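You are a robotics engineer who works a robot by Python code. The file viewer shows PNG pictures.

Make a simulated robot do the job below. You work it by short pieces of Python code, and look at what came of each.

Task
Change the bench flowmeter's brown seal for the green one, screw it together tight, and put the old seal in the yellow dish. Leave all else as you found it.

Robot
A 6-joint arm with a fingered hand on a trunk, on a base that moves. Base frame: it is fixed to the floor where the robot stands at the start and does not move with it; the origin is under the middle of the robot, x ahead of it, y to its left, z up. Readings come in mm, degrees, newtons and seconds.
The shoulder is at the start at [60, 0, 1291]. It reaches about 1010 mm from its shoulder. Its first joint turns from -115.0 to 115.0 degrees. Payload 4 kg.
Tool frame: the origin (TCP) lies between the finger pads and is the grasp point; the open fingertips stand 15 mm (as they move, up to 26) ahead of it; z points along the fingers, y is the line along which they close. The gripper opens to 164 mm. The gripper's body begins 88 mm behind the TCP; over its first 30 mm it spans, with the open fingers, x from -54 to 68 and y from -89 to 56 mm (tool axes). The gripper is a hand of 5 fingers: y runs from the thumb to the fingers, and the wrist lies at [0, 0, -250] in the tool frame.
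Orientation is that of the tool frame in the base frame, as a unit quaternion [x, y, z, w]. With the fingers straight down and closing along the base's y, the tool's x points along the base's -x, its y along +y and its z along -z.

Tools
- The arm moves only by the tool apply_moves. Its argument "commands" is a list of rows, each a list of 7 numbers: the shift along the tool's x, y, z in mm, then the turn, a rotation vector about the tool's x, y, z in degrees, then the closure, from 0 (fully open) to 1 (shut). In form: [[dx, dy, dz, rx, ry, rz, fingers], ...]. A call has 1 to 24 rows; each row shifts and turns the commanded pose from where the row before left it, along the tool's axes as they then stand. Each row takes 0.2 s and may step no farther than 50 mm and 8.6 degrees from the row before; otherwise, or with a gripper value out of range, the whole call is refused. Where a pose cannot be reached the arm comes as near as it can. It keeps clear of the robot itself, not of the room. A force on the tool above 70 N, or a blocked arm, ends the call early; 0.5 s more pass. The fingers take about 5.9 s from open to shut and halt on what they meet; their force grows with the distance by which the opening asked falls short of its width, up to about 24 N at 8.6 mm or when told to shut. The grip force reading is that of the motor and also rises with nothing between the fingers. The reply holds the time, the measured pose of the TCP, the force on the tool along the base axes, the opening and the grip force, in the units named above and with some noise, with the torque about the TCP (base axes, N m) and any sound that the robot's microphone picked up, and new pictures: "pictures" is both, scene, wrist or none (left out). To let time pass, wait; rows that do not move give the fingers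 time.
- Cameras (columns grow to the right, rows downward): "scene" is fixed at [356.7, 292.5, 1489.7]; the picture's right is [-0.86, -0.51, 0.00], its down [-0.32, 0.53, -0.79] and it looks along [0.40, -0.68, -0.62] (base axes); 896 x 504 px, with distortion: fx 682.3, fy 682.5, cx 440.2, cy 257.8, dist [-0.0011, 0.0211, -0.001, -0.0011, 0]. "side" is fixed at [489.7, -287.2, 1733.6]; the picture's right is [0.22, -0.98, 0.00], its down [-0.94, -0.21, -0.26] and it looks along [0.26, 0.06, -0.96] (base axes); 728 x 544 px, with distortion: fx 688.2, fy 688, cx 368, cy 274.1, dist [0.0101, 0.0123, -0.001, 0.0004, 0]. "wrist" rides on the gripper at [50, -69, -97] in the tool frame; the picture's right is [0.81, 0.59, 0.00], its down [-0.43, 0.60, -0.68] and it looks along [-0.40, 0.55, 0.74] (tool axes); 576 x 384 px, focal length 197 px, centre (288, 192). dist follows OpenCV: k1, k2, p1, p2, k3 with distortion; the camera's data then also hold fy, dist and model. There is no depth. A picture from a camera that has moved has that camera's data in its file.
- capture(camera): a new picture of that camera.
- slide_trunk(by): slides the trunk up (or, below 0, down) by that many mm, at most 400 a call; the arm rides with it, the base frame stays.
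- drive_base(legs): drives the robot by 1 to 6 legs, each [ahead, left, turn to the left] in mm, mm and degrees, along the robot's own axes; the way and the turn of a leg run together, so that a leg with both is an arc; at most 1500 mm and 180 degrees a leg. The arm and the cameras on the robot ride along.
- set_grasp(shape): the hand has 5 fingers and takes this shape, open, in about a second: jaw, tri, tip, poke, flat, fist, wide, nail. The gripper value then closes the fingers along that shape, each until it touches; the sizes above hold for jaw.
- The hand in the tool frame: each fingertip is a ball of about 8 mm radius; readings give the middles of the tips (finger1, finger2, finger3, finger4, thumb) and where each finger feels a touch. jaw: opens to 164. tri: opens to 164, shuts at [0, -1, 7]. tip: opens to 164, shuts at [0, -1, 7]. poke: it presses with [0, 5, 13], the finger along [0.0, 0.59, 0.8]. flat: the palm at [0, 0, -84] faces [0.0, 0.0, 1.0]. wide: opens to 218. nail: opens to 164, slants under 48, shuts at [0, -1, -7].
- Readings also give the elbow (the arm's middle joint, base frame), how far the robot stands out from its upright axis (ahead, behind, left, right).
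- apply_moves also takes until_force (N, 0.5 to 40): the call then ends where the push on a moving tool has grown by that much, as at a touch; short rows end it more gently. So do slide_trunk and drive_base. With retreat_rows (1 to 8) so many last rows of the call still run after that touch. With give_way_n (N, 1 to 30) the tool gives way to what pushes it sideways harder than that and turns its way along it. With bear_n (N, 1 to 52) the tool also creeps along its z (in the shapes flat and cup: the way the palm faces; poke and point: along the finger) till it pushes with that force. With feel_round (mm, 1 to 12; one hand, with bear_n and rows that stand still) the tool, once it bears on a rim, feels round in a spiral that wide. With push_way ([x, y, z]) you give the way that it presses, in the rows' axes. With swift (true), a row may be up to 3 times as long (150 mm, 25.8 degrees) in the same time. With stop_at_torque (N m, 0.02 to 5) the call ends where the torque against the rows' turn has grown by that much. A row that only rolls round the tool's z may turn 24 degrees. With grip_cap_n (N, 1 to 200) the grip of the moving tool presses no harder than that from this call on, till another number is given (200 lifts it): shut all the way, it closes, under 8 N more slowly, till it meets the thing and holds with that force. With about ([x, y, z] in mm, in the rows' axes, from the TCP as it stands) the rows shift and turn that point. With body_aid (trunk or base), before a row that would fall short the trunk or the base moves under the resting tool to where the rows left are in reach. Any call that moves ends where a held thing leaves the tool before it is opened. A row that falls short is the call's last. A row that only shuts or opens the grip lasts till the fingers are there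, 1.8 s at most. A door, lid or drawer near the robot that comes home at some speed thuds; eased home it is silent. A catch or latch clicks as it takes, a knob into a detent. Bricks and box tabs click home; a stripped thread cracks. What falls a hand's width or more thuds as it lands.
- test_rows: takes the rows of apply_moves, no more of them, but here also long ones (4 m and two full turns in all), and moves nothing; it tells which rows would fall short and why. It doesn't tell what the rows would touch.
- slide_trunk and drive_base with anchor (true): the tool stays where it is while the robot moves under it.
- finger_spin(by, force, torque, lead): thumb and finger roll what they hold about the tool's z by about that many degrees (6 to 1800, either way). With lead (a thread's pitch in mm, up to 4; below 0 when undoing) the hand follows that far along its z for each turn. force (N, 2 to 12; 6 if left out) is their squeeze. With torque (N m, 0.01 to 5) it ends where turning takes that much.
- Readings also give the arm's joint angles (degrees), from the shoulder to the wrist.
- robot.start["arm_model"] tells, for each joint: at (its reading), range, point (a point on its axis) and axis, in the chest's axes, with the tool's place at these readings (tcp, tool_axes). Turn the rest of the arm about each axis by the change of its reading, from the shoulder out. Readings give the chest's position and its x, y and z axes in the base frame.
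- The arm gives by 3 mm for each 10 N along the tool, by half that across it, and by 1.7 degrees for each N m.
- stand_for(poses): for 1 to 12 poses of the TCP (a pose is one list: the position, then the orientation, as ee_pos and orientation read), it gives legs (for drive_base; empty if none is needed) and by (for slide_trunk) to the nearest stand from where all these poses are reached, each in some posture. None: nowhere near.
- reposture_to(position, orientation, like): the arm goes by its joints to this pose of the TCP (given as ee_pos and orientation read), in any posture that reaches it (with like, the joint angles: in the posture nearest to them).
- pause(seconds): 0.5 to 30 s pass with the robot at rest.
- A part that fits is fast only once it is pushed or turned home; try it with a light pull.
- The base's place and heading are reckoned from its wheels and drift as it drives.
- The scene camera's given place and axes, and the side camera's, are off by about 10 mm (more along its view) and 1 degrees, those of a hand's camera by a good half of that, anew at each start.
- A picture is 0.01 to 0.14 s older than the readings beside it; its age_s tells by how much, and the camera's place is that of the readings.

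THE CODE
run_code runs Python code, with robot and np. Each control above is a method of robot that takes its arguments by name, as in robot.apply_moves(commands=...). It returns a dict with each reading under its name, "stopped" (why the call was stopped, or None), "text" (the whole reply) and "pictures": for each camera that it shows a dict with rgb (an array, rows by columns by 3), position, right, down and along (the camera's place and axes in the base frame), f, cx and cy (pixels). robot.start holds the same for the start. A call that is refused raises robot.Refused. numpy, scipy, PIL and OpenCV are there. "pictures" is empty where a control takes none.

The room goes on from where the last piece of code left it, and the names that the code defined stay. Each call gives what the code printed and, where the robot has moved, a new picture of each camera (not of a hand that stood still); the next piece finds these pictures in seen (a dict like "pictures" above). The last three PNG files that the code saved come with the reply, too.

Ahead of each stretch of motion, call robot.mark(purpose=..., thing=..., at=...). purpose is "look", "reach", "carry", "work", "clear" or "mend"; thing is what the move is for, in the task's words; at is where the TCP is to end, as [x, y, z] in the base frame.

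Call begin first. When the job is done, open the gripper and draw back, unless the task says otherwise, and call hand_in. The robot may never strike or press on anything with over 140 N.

Request:
begin()

```text
The code runs in /workdir/runs/start0.
t: 0.0
ee_pos: [440.6, -223.5, 1101.4]
orientation: [0.0, 1.0, 0.0, -0.001]
wrist_force: [0.9, -0.1, -0.4]
torque: [-0.01, 0.0, 0.0]
finger_gap: 164.1
grasp_force: 0.2
shape: jaw
fingertips: [[84.6, -28.0, 6.8], [52.6, 73.1, 6.7], [-52.8, 72.6, 7.1], [-84.8, -28.3, 7.2], [-0.2, -90.6, 6.1]]
joint angles: [30.5, 16.1, 0.0, 120.6, 0.0, 43.3, -120.5]
elbow: [175.2, -68.1, 1620.1]
trunk travel left (down, up): [-819.0, 171.0]
robot x, y, heading: [2.5, 1.9, -0.1]
stands out: [537.0, 308.0, 308.0, 323.0]
chest position: [0.3, 0.4, 1289.7]
chest axes: [[1.0, 0.0, -0.001], [0.0, 1.0, 0.0], [0.001, 0.0, 1.0]]
at 0 s; pictures: scene, wrist, side
```

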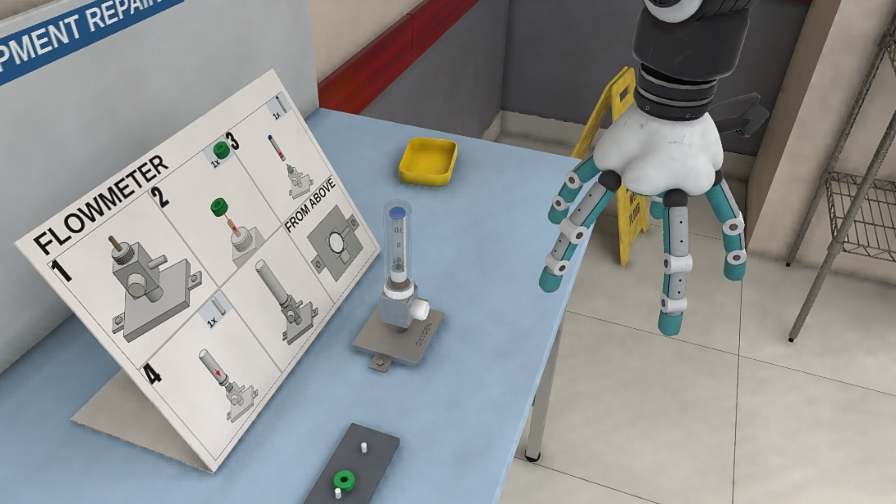

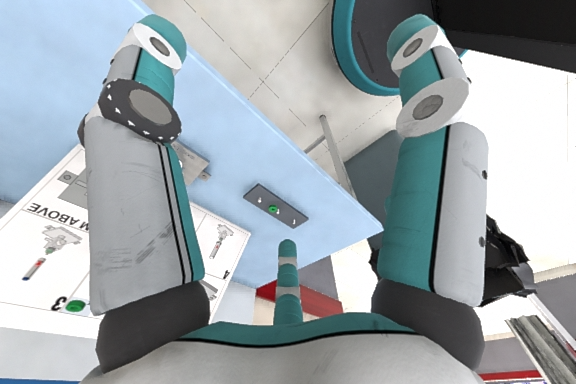

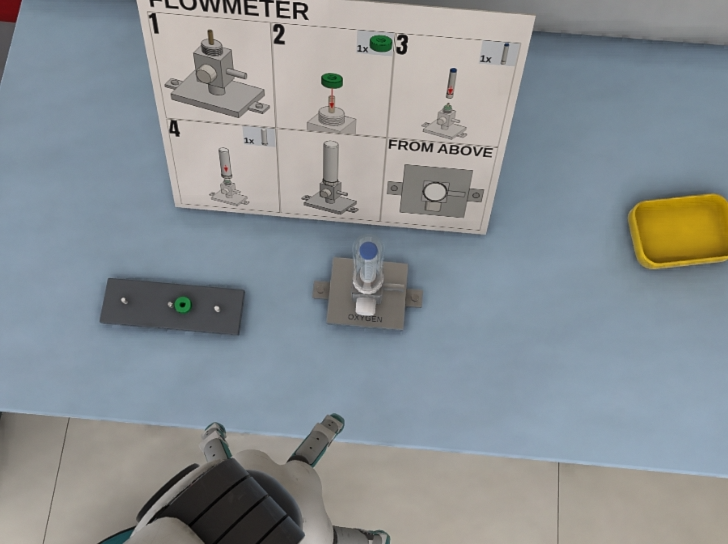

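```python
from PIL import Image
import cv2, os
print(os.getcwd())
S=robot.start
print(S.keys())
print(S['arm_model'])
P=S['pictures']
for k,v in P.items():
    print(k,{a:b for a,b in v.items() if a!='rgb'})
def crop(p,box,sc,name):
    im=Image.fromarray(p['rgb'] if isinstance(p,dict) else p).crop(box)
    im=im.resize((int(im.width*sc),int(im.height*sc)),Image.LANCZOS); im.save(name)
crop(P['scene'],(330,180,470,390),6,'a.png')
crop(P['side'],(130,0,550,250),3.5,'b.png')
crop(P['scene'],(0,50,400,490),3,'c.png')
```

```text
/workdir/runs/start0
dict_keys(['stopped', 'text', 't', 'ee_pos', 'orientation', 'wrist_force', 'torque', 'finger_gap', 'grasp_force', 'shape', 'fingertips', 'joint angles', 'elbow', 'trunk travel left (down, up)', 'robot x, y, heading', 'stands out', 'chest position', 'chest axes', 'pictures', 'arm_model'])
{'at': [30.53, 16.06, 0.0, 120.62, -0.01, 43.32, -120.52], 'range': [[-112.0, 112.0], [-18.0, 155.0], [0.0, 0.0], [2.0, 147.0], [-164.0, 164.0], [-81.0, 81.0], [-172.0, 172.0]], 'point': [[58.8, -0.1, -99.6], [58.7, -0.1, 0.4], [83.9, -14.9, 102.1], [174.7, -68.7, 328.7], [275.7, -128.2, 261.4], [438.3, -224.0, 61.6], [438.4, -224.0, -8.4]], 'axis': [[0.001, 0.0, -1.0], [0.508, 0.8614, 0.0005], [0.0, 0.0, 0.0], [0.508, 0.8614, 0.0005], [0.5917, -0.3485, -0.727], [0.5079, 0.8614, 0.0004], [0.0009, 0.0, -1.0]], 'slides': [False, False, False, False, False, False, False], 'tcp': [438.5, -224.0, -188.4], 'tool_axes': [[-1.0, 0.0, -0.0009], [0.0, 1.0, 0.0], [0.0009, 0.0, -1.0]]}
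scene {'position': array([ 356.7,  292.5, 1489.7]), 'right': array([-0.8604, -0.5096,  0.    ]), 'down': array([-0.3152,  0.5322, -0.7858]), 'along': array([ 0.4004, -0.6761, -0.6185]), 'f': 682.3, 'cx': 440.2, 'cy': 257.8, 'fy': 682.5, 'dist': array([-0.0011,  0.0211, -0.001 , -0.0011,  0.    ]), 'model': 'radial', 'age_s': 0.039}
wrist {'position': array([ 390.1, -291.5, 1199.2]), 'right': array([-8.093e-01,  5.874e-01, -1.000e-04]), 'down': array([0.4326, 0.5962, 0.6763]), 'along': array([ 0.3973,  0.5473, -0.7366]), 'f': 196.7, 'cx': 288.0, 'cy': 192.0, 'age_s': 0.039}
side {'position': array([ 489.7, -287.2, 1733.6]), 'right': array([ 0.2218, -0.9751,  0.    ]), 'down': array([-0.9409, -0.214 , -0.2624]), 'along': array([ 0.2558,  0.0582, -0.965 ]), 'f': 688.2, 'cx': 368.0, 'cy': 274.1, 'fy': 688.0, 'dist': array([ 0.0101,  0.0123, -0.001 ,  0.0004,  0.    ]), 'model': 'radial', 'age_s': 0.031}
at 0 s; pictures: a.png, b.png, c.png
```

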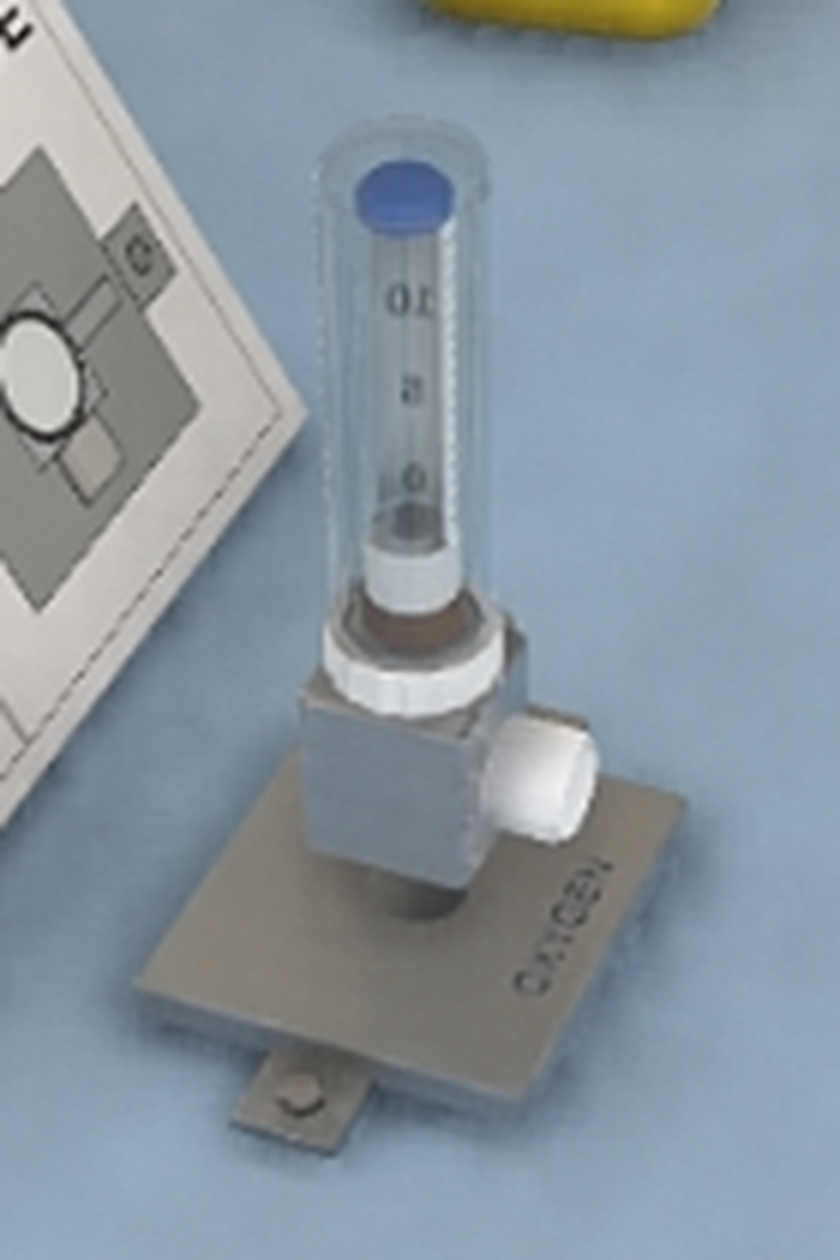

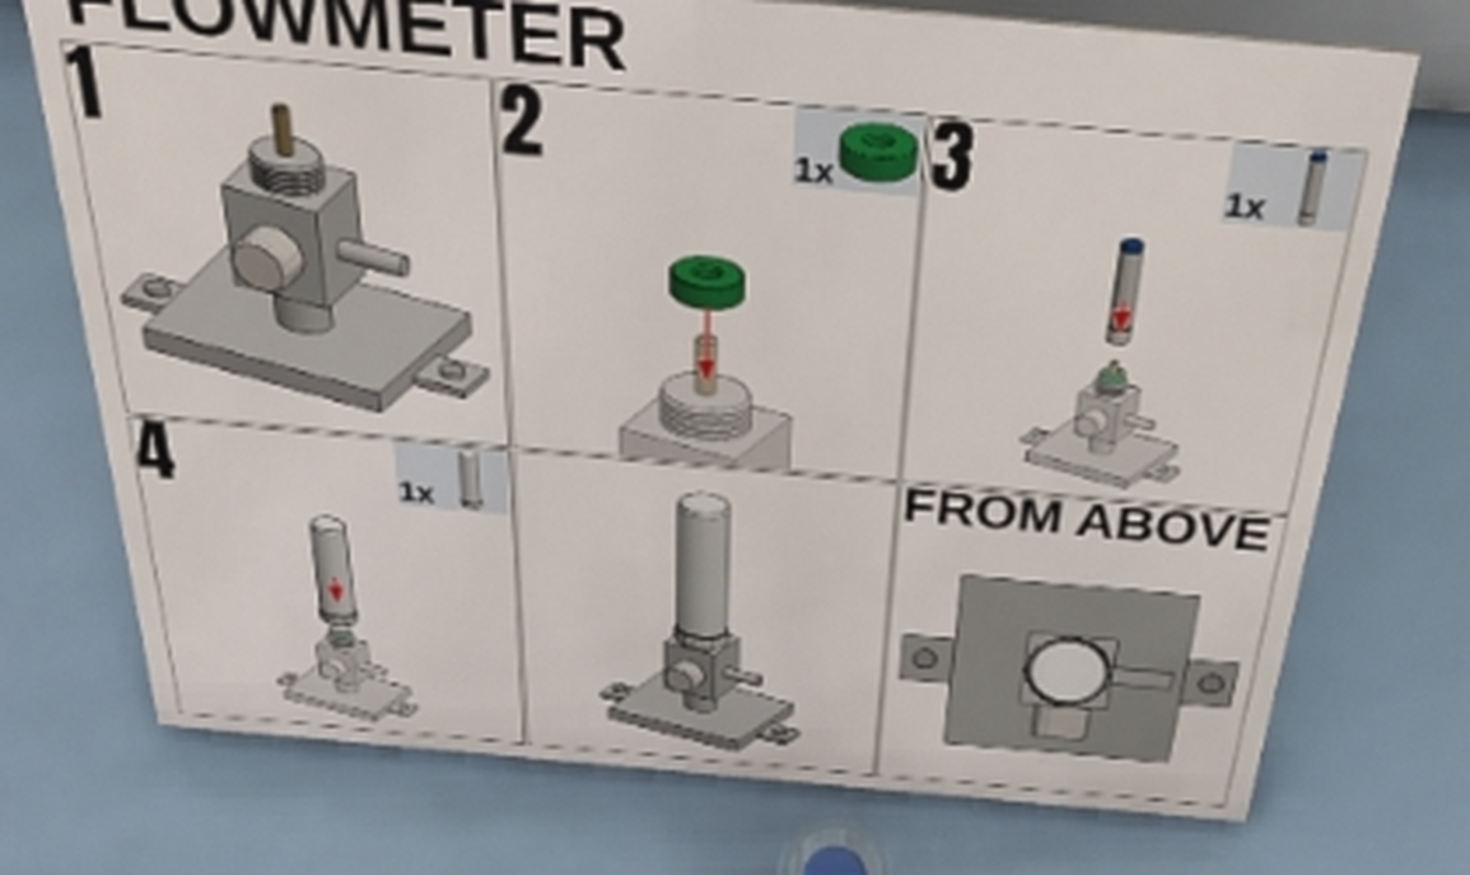

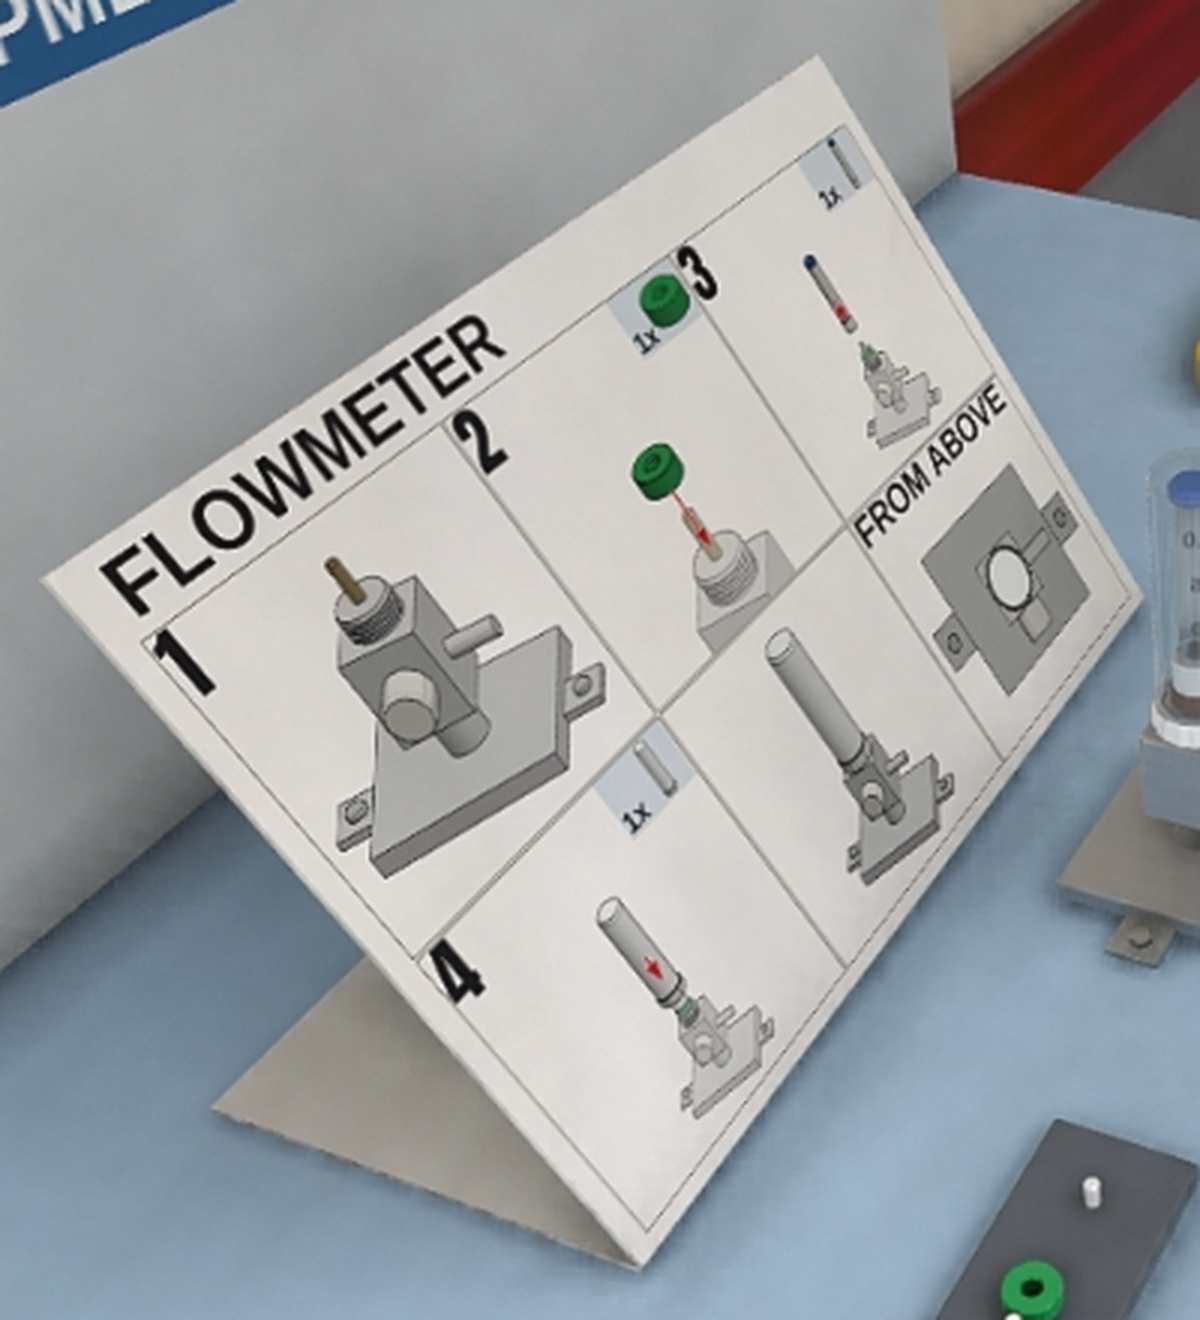

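```python
def cap(cam,n=8):
    ims=[]
    for i in range(n):
        r=robot.capture(camera=cam)
        p=r['pictures'][cam]; ims.append(p['rgb'].astype(float))
    p=dict(p); p['f32']=np.mean(ims,0); p['rgb']=np.clip(p['f32']+.5,0,255).astype(np.uint8)
    return p
sc0=cap('scene'); sd0=cap('side'); wr0=cap('wrist')
r=robot.capture(camera='side'); print(r['text'])
crop(sd0,(90,220,440,350),4.5,'a.png')
crop(sc0,(290,410,420,504),10,'b.png')
crop(wr0,(170,130,330,250),8,'c.png')
```

```text
taken
at 0 s; pictures: a.png, b.png, c.png
```

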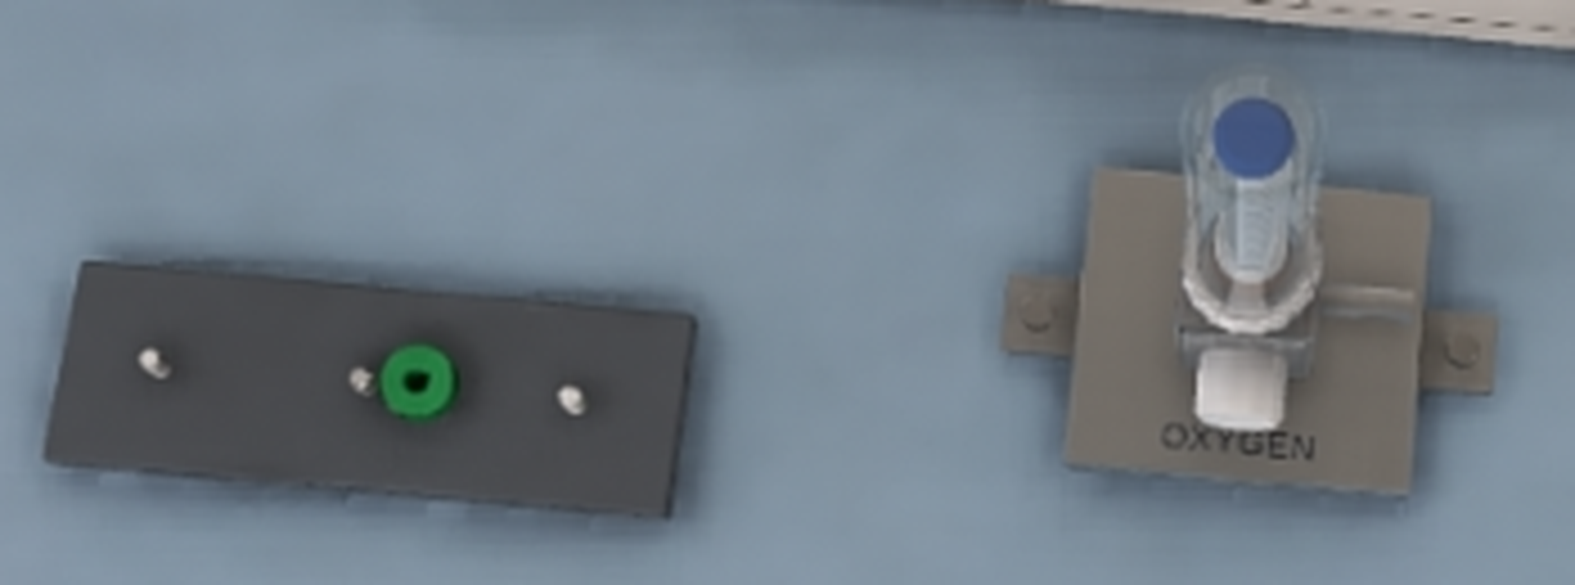

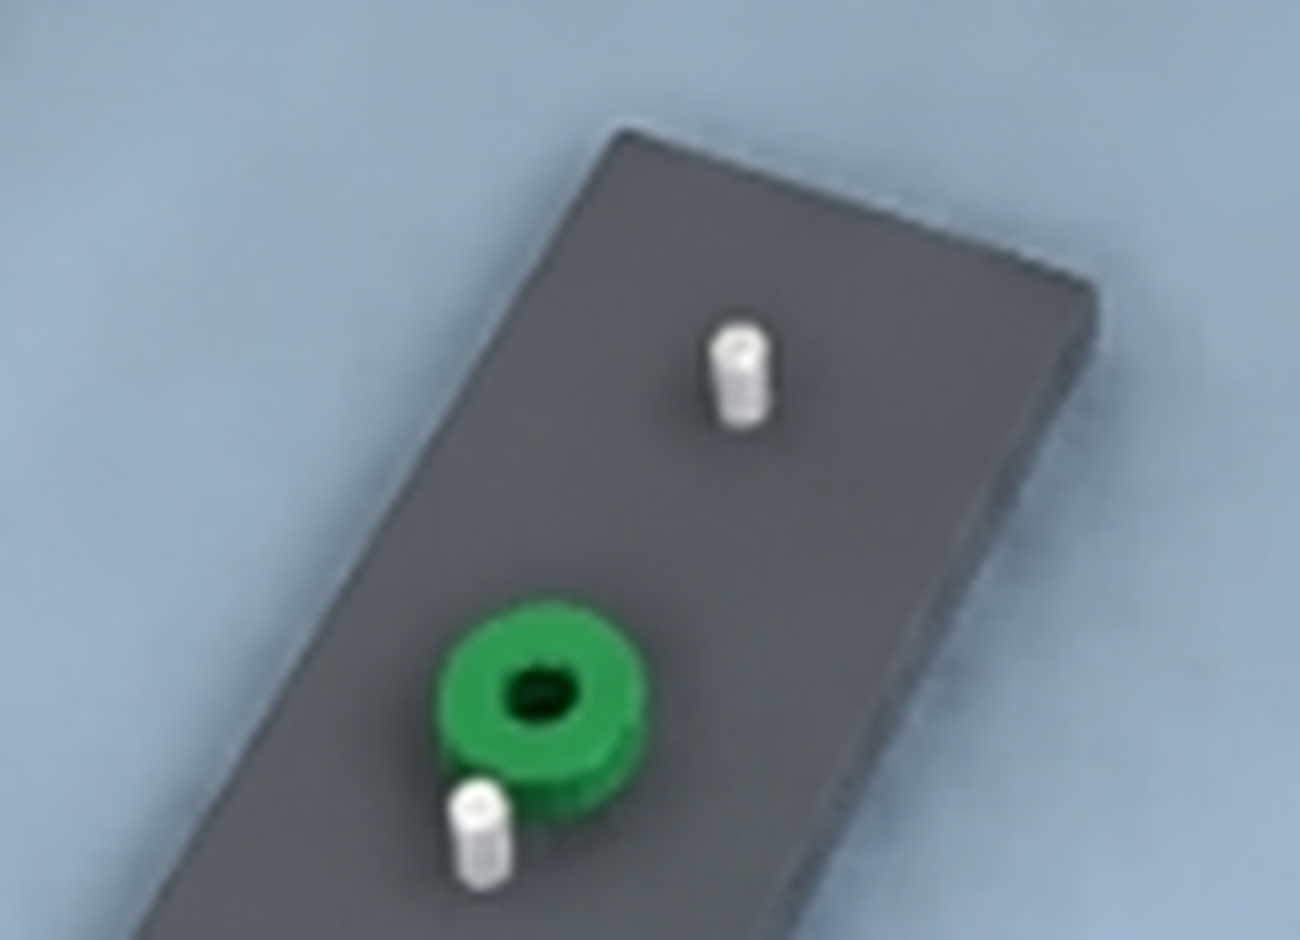

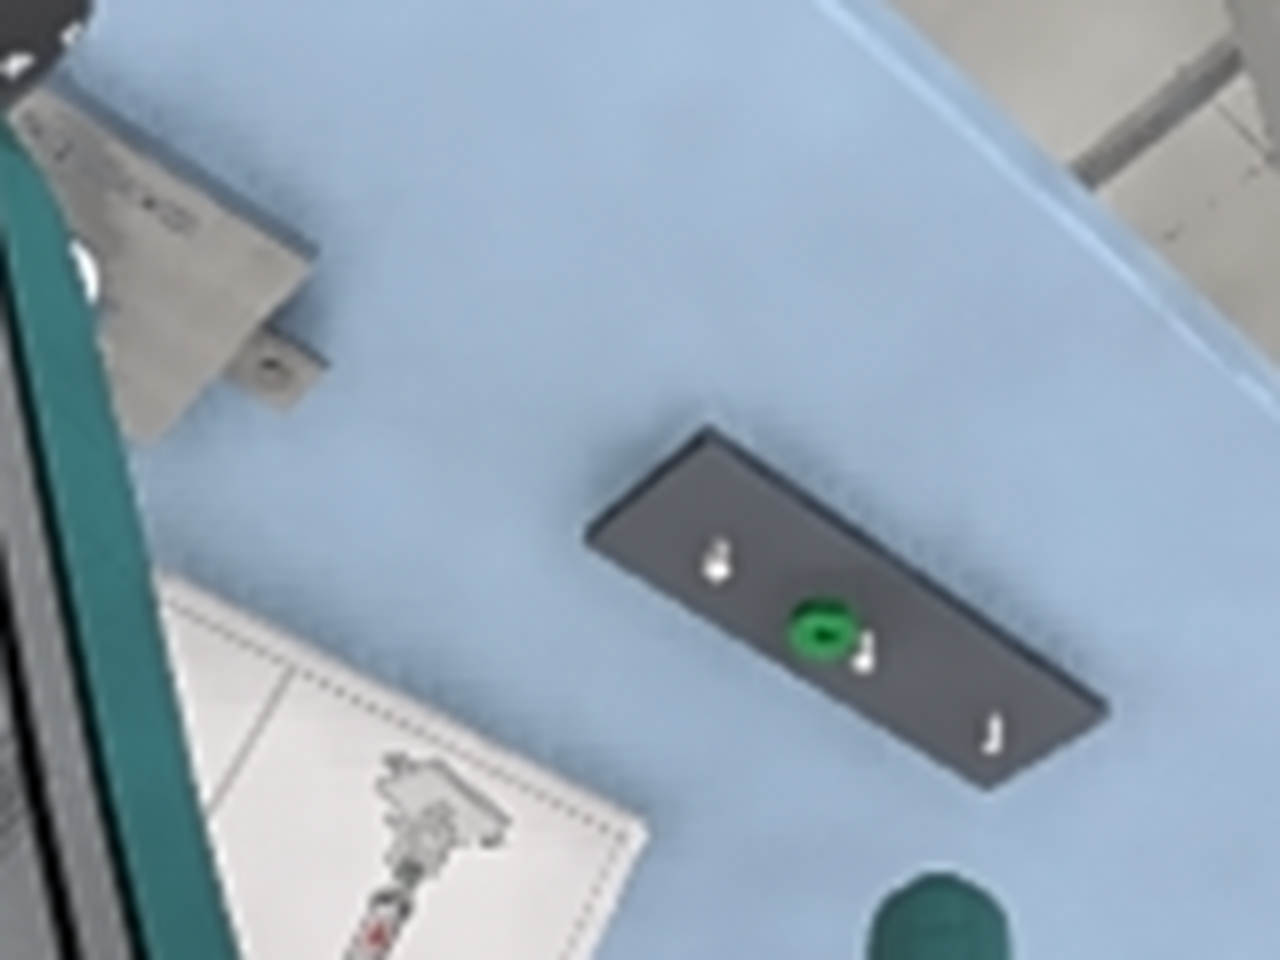

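```python
from scipy.spatial.transform import Rotation as Rot
from scipy.optimize import least_squares
def camof(p):
    R=np.array([p['right'],p['down'],p['along']],float)
    U,_,Vt=np.linalg.svd(R); R=U@Vt
    return dict(pos=np.array(p['position'],float),R=R,K=np.array([[p['f'],0,p['cx']],[0,p.get('fy',p['f']),p['cy']],[0,0,1.]]),dist=np.array(p.get('dist',np.zeros(5)),float))
def proj(c,X):
    X=np.atleast_2d(np.array(X,float)); Y=(X-c['pos'])@c['R'].T
    uv,_=cv2.projectPoints(Y,np.zeros(3),np.zeros(3),c['K'],c['dist']); return uv.reshape(-1,2)
def ray(c,uv):
    n=cv2.undistortPoints(np.array(uv,float).reshape(1,1,2),c['K'],c['dist']).ravel()
    d=c['R'].T@np.array([n[0],n[1],1]); return d/np.linalg.norm(d)
def tri(obs):
    A=np.zeros((3,3));b=np.zeros(3)
    for c,uv in obs:
        d=ray(c,uv);M=np.eye(3)-np.outer(d,d);A+=M;b+=M@c['pos']
    X=np.linalg.solve(A,b)
    return X,[np.round(proj(c,X)[0]-uv,1) for c,uv in obs]
def atz(c,uv,z):
    d=ray(c,uv); return c['pos']+d*(z-c['pos'][2])/d[2]
Csc,Csd,Cwr=camof(sc0),camof(sd0),camof(wr0)
def uc(x,y,box,sc): return np.array([box[0]+x/sc,box[1]+y/sc])  # edge-based pixel coords
sd=lambda x,y: uc(x,y,(90,220),4.5)
s1=lambda x,y: uc(x,y,(330,180),6)
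s2=lambda x,y: uc(x,y,(290,410),10)
w=lambda x,y: uc(x,y,(170,130),8)
F={
'blue':dict(sd=sd(1254,137),sc=s1(405,190)),
'plate_fl':dict(sd=sd(1066,464),sc=s1(521,1100),wr=w(314,266)),
'plate_bl':dict(sd=sd(1098,167),sc=s1(135,985),wr=w(148,447)),
'plate_fr':dict(sd=sd(1409,494),sc=s1(686,796)),
'bolt_l':dict(sd=sd(1037,314),sc=s1(301,1090),wr=w(270,373)),
'rest_br':dict(sd=sd(696,317),sc=s2(620,125),wr=w(585,542)),
'rest_fr':dict(sd=sd(671,517),sc=s2(1097,285),wr=w(708,435)),
'pegR':dict(sd=sd(570,397),sc=s2(739,347),wr=w(716,568)),
'pegM':dict(sd=sd(359,378),sc=s2(478,803),wr=w(862,660)),
'green':dict(sd=sd(417,381),sc=s2(541,692),wr=w(824,634)),
'pegL':dict(sd=sd(150,360),wr=w(992,743)),
'rest_bl':dict(sd=sd(82,262),wr=w(987,792)),
'rest_fl':dict(sd=sd(45,460),wr=w(1110,714)),
}
CC=dict(sd=Csd,sc=Csc,wr=Cwr)
for k,o in F.items():
    X,e=tri([(CC[c],uv) for c,uv in o.items()]); print(k,X.round(1),e)
    if len(o)==3: print('    ',tri([(CC[c],uv) for c,uv in o.items() if c!='wr'])[0].round(1))
def tool(r):
    return np.array(r['ee_pos'],float),Rot.from_quat(r['orientation']).as_matrix()
p,R=tool(S)
tips=p+np.array(S['fingertips'])@R.T
print(tips)
def overlay(pic,c,pts,box,sc,name,rad=None):
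    im=Image.fromarray(pic['rgb']).crop(box); im=np.array(im.resize((int(im.width*sc),int(im.height*sc)),Image.BICUBIC))
    for X in np.atleast_2d(pts):
        u=(proj(c,X)[0]-box[:2])*sc
        cv2.circle(im,(int(u[0]),int(u[1])),2,(255,0,0),-1)
        if rad:
            d=((X-c['pos'])@c['R'].T)[2]
            cv2.circle(im,(int(u[0]),int(u[1])),int(rad*c['K'][0,0]/d*sc),(255,0,0),1)
    Image.fromarray(im).save(name)
overlay(sc0,Csc,tips,(520,170,770,350),6,'a.png',8)
overlay(sd0,Csd,tips,(180,400,410,544),6,'b.png',8)
overlay(wr0,Cwr,tips,(0,0,576,384),2.5,'c.png',8)
```

```text
blue [ 709.5 -235.4 1051.1] [array([ -2.3, -13.5]), array([12.1,  4. ])]
plate_fl [ 660.3 -196.5  861.8] [array([  2. , -11.3]), array([13.5,  6. ]), array([0.2, 2.4])]
     [ 659.  -192.5  870.9]
plate_bl [ 749.6 -183.6  860. ] [array([  1.4, -11.2]), array([12.7,  6. ]), array([0.4, 2. ])]
     [ 747.  -179.9  868.8]
plate_fr [ 674.1 -288.7  870.7] [array([ -2. , -14.1]), array([13.3,  3.4])]
bolt_l [ 702.8 -178.1  857.4] [array([  2.7, -11.1]), array([13.4,  6.6]), array([0.5, 2.7])]
     [ 700.1 -173.3  868.7]
rest_br [677.3 -82.  859.9] [array([ 2.5, -9.7]), array([12.9,  7.4]), array([-0. ,  2.3])]
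     [675.1 -78.9 871.6]
rest_fr [618.9 -91.6 859.7] [array([ 3.2, -9.7]), array([13.5,  7.4]), array([-0.1,  2.6])]
     [617.5 -88.1 871.6]
pegR [643.6 -57.4 871.4] [array([ 3.6, -9.1]), array([12.5,  7.5]), array([0.2, 2.5])]
     [641.3 -54.2 884. ]
pegM [634.8   1.9 870.9] [array([ 4.3, -8.2]), array([12.2,  8.4]), array([0.1, 2.6])]
     [632.2   4.5 885.4]
green [638.2 -13.2 868.6] [array([ 3.9, -8.5]), array([12.2,  8. ]), array([0.2, 2.5])]
     [635.7 -10.5 882.1]
pegL [619.8  61.9 865.3] [array([ 3.9, -2.3]), array([2. , 0.4])]
rest_bl [645.   95.1 854.4] [array([ 3.7, -2.2]), array([1.8, 0.3])]
rest_fl [587.5  88.2 850.6] [array([ 4. , -2.8]), array([2.2, 0.3])]
[[ 355.98656921 -251.5        1094.76921343]
 [ 387.98670521 -150.4        1094.80521329]
 [ 493.38569441 -150.9        1094.19441431]
 [ 525.38543041 -251.8        1094.03041457]
 [ 440.78779961 -314.1        1095.2996122 ]]
at 0 s; pictures: a.png, b.png, c.png
```

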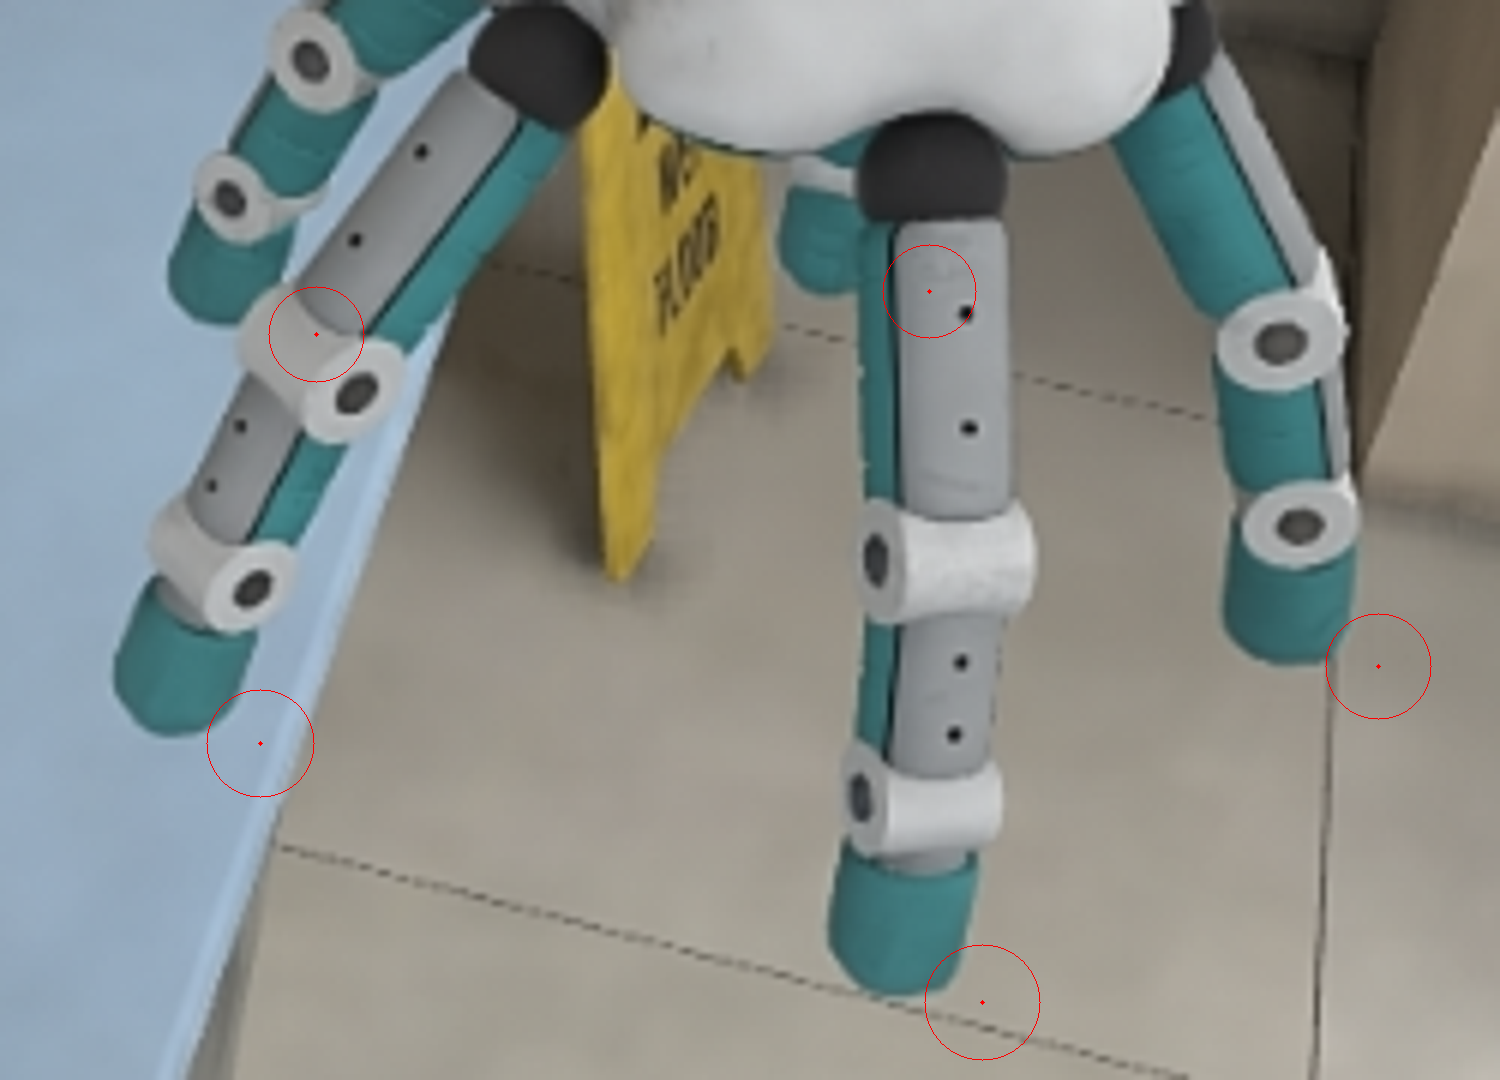

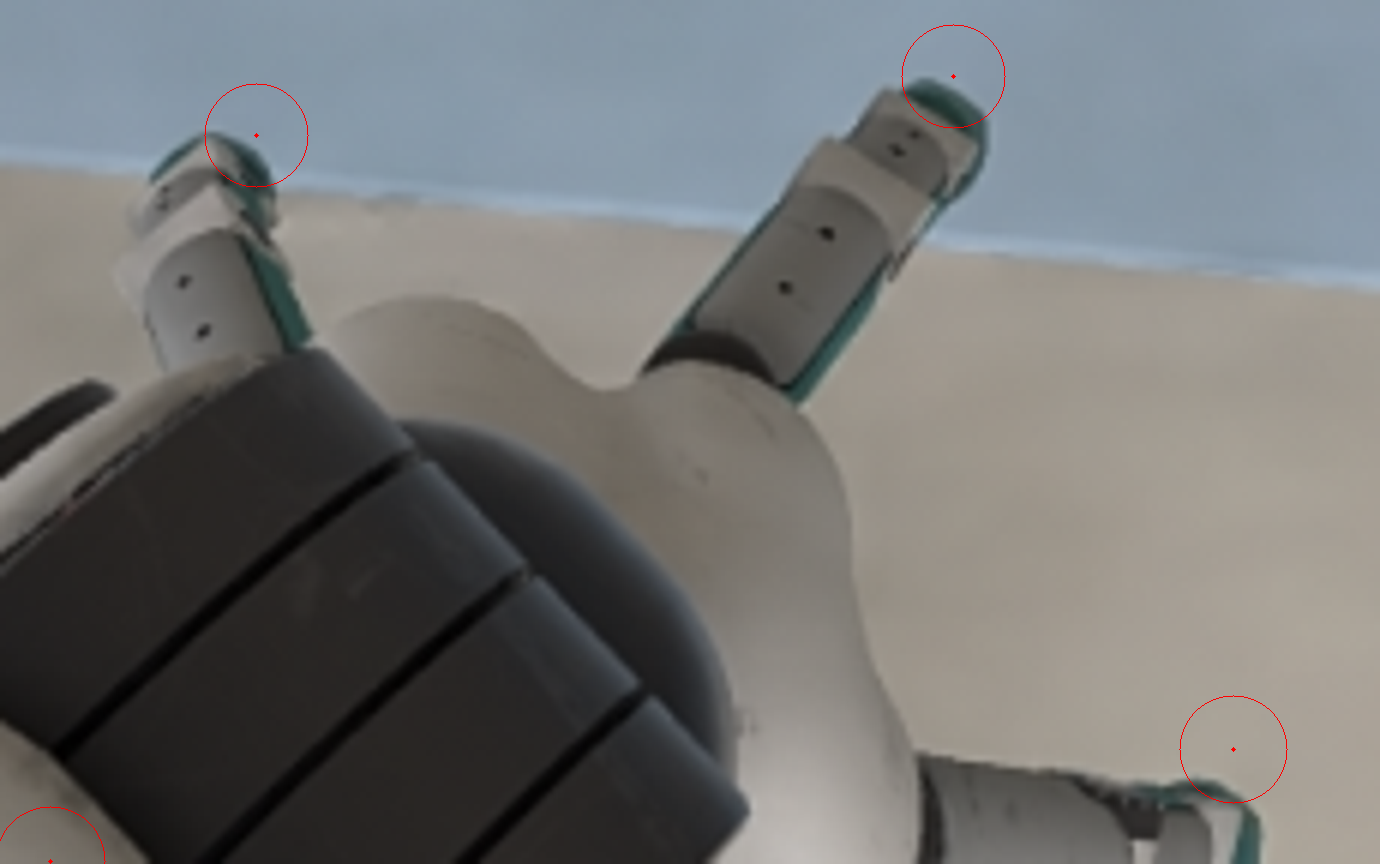

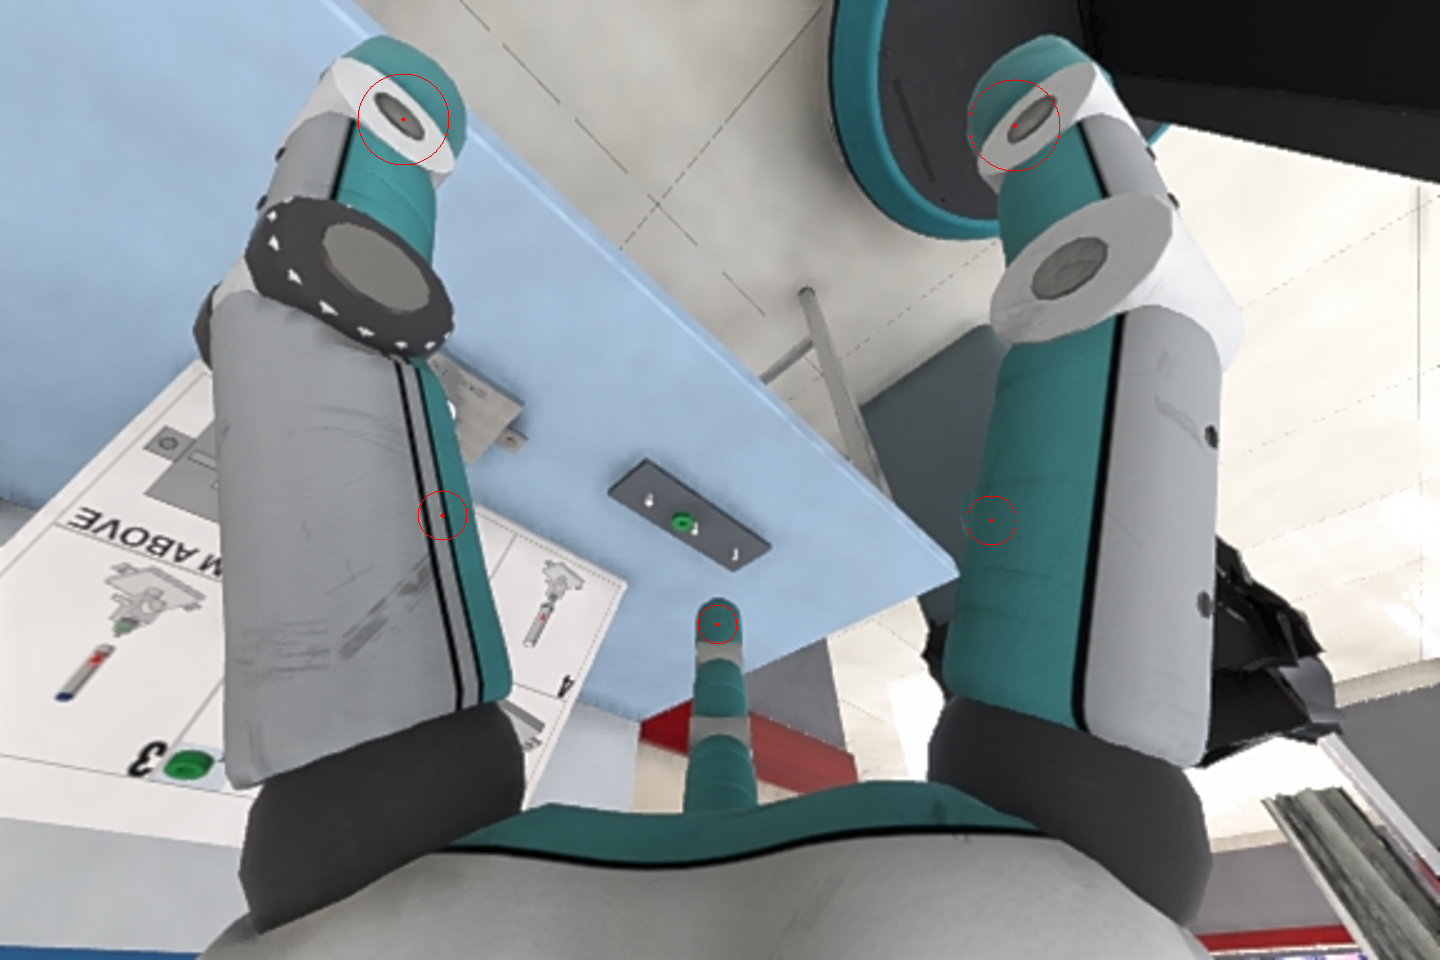

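```python
p0,R0=tool(S)
Wm=dict(pos=R0.T@(Cwr['pos']-p0),R=Cwr['R']@R0)
print(Wm)
Wm['pos']=np.array([50.3,-68.7,-97.4])
def adj(c,x):
    d=dict(c); d['pos']=c['pos']+c['R'].T@x[:3]; d['R']=Rot.from_rotvec(np.radians(x[3:6])).as_matrix()@c['R']; return d
def wcam(p,R,x):
    m=adj(Wm,x); return dict(pos=p+R@m['pos'],R=m['R']@R.T,K=Cwr['K'],dist=Cwr['dist'])
a=lambda x,y: uc(x,y,(520,170),6); b=lambda x,y: uc(x,y,(180,400),6)
tn=np.array([[84.7,-28.1,7],[52.7,72.9,7],[-52.7,72.9,7],[-84.7,-28.1,7],[0,-90.4,6.5]])
tp=p0+tn@R0.T
KN=[('sc',tp[0],a(1285,606),1),('sc',tp[1],a(897,932),1),('sc',tp[2],a(176,677),1),('sc',tp[3],a(223,272),1),('sc',tp[4],a(833,243),1),
    ('sd',tp[3],b(930,137),1.5),('sd',tp[2],b(212,192),1.5),('sd',tp[4],b(1200,840),1.5),('wr',tp[2],np.array([719,622])/2.5,1)]
POSE={'wr':(p0,R0)}
LEVEL=[['plate_fl','plate_bl','plate_fr'],['rest_br','rest_fr','rest_bl','rest_fl'],['pegL','pegM','pegR']]
EXTRA=[]
def solve(verbose=True):
    global Xs,cams,xw
    names=list(F); wn=list(POSE)
    def mk(x):
        c={'sc':adj(Csc,x[0:6]),'sd':adj(Csd,x[6:12])}
        for i,k in enumerate(wn):
            e=x[18+6*i:24+6*i]
            c[k]=wcam(POSE[k][0]+e[:3],Rot.from_rotvec(np.radians(e[3:])).as_matrix()@POSE[k][1],x[12:18])
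        return c
    n0=18+6*len(wn)
    c=mk(np.zeros(n0))
    x0=np.concatenate([np.zeros(n0)]+[tri([(c[k],uv) for k,uv in F[n].items()])[0] for n in names])
    def res(x):
        c=mk(x); X={n:x[n0+3*i:n0+3*i+3] for i,n in enumerate(names)}
        r=[x[0:6]/[8,8,14,.9,.9,.9],x[6:12]/[8,8,14,.9,.9,.9],x[12:18]/[4,4,6,.5,.5,.5],x[18:n0]/np.tile([.4,.4,.4,.08,.08,.08],len(wn))]
        for n in names:
            for k,uv in F[n].items(): r.append((proj(c[k],X[n])[0]-uv)/.4)
        for k,P_,uv,s in KN: r.append((proj(c[k],P_)[0]-uv)/s)
        for L in LEVEL:
            z=np.array([X[n][2] for n in L]); r.append((z-z.mean())/.2)
        for f in EXTRA: r.append(np.atleast_1d(f(X,c)))
        return np.concatenate(r)
    s=least_squares(res,x0,loss='soft_l1',f_scale=2)
    x=s.x; cams=mk(x); xw=x[12:18]; Xs={n:x[n0+3*i:n0+3*i+3] for i,n in enumerate(names)}
    cov=np.linalg.inv(s.jac.T@s.jac); sg=np.sqrt(np.diag(cov))
    if verbose:
        print('cost',s.cost,x[:18].round(2))
        for i,n in enumerate(names): print(n,Xs[n].round(1),sg[n0+3*i:n0+3*i+3].round(1),{k:(proj(cams[k],Xs[n])[0]-uv).round(1).tolist() for k,uv in F[n].items()})
        print([(k,(proj(cams[k],P_)[0]-uv).round(1).tolist()) for k,P_,uv,s_ in KN])
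EXTRA.append(lambda X,c:((X['plate_bl']+X['plate_fr'])/2-X['blue'])[:2]/1.0)
solve()
for n,uv in dict(dish=(683,231),cardBL=(176,207),cardBR=(486,235),edge1=(0,410),edge2=(728,478)).items(): print(n,atz(cams['sd'],uv,Xs['rest_fr'][2]-6).round(1))
print(tri([(cams['sd'],(535,15.5)),(cams['sc'],(273,68))]))
print(tri([(cams['sd'],(486,235)),(cams['sc'],(381,249))]))
print(tri([(cams['sd'],(176,207)),(cams['sc'],(214,472))]))
crop(sc0,(370,190,440,330),10,'a.png')
crop(sd0,(600,170,728,290),8,'b.png')
crop(sc0,(380,120,480,200),8,'c.png')
```

```text
{'pos': array([ 50.6954988, -68.       , -97.6988045]), 'R': array([[ 0.80930859,  0.58738117,  0.00172276],
       [-0.43126416,  0.59619276, -0.67717458],
       [-0.39878669,  0.54730024,  0.73582037]])}
cost 13.695212921385249 [-5.91  9.94  6.4   0.03 -1.83  0.22 -0.96 -1.54 15.19 -0.5  -0.16  0.97
 -0.53  0.69  0.68  0.34 -0.42 -0.48]
blue [ 706.  -239.4 1042. ] [1.5 1.2 1.6] {'sd': [0.1, -0.1], 'sc': [0.1, 0.0]}
plate_fl [ 655.6 -198.   860.2] [1.6 1.3 2.8] {'sd': [-0.3, -0.1], 'sc': [-0.0, -0.1], 'wr': [-0.2, -0.4]}
plate_bl [ 742.4 -185.1  860.2] [2.1 1.5 2.9] {'sd': [-0.1, 0.2], 'sc': [-0.3, -0.4], 'wr': [0.2, -0.3]}
plate_fr [ 670.5 -294.4  860.2] [1.7 1.5 2.9] {'sd': [-0.0, -0.1], 'sc': [0.2, 0.1]}
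bolt_l [ 696.8 -179.4  857.5] [1.9 1.5 2.9] {'sd': [0.4, -0.1], 'sc': [0.1, 0.1], 'wr': [0.3, 0.4]}
rest_br [672.1 -84.7 859.5] [1.8 1.5 2.5] {'sd': [0.0, -0.1], 'sc': [0.1, 0.2], 'wr': [-0.3, -0.2]}
rest_fr [614.8 -93.8 859.4] [1.5 1.4 2.5] {'sd': [-0.4, -0.2], 'sc': [0.3, -0.1], 'wr': [-0.4, 0.1]}
pegR [638.7 -60.  871.6] [1.6 1.4 2.4] {'sd': [0.0, 0.1], 'sc': [-0.1, -0.1], 'wr': [0.1, 0.1]}
pegM [630.   -1.4 871.6] [1.7 1.6 2.4] {'sd': [0.3, 0.1], 'sc': [-0.1, 0.2], 'wr': [0.0, 0.2]}
green [633.3 -16.4 869.1] [1.6 1.6 2.5] {'sd': [0.1, 0.1], 'sc': [-0.1, -0.0], 'wr': [0.0, 0.1]}
pegL [621.   57.2 871.6] [1.8 1.9 2.4] {'sd': [0.0, 0.0], 'wr': [0.0, 0.2]}
rest_bl [645.7  90.5 859.5] [2.  2.2 2.5] {'sd': [-0.0, -0.1], 'wr': [0.1, -0.2]}
rest_fl [588.3  81.1 859.5] [1.8 2.1 2.5] {'sd': [0.0, 0.0], 'wr': [0.1, 0.1]}
[('sc', [-0.7, -0.1]), ('sc', [-0.3, 0.3]), ('sc', [-0.3, 0.1]), ('sc', [0.5, 0.3]), ('sc', [0.1, -0.7]), ('sd', [-0.5, 0.9]), ('sd', [-0.5, -0.0]), ('sd', [0.6, 0.5]), ('wr', [-0.0, -0.0])]
dish [ 890.7 -626.3  853.4]
cardBL [762.1  38.5 853.4]
cardBR [ 822.8 -372.9  853.4]
edge1 [455.9 164.8 853.4]
edge2 [ 588.1 -715.1  853.4]
(array([ 967.72369156, -349.71085913, 1113.23852521]), [array([0.1, 0.8]), array([-0.5, -0.3])])
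(array([ 822.23288747, -372.66181303,  855.32017413]), [array([-0. , -0.1]), array([0.1, 0. ])])
(array([761.282634  ,  37.61761922, 855.77474856]), [array([0. , 0.1]), array([-0.1, -0. ])])
at 0 s; pictures: a.png, b.png, c.png
```

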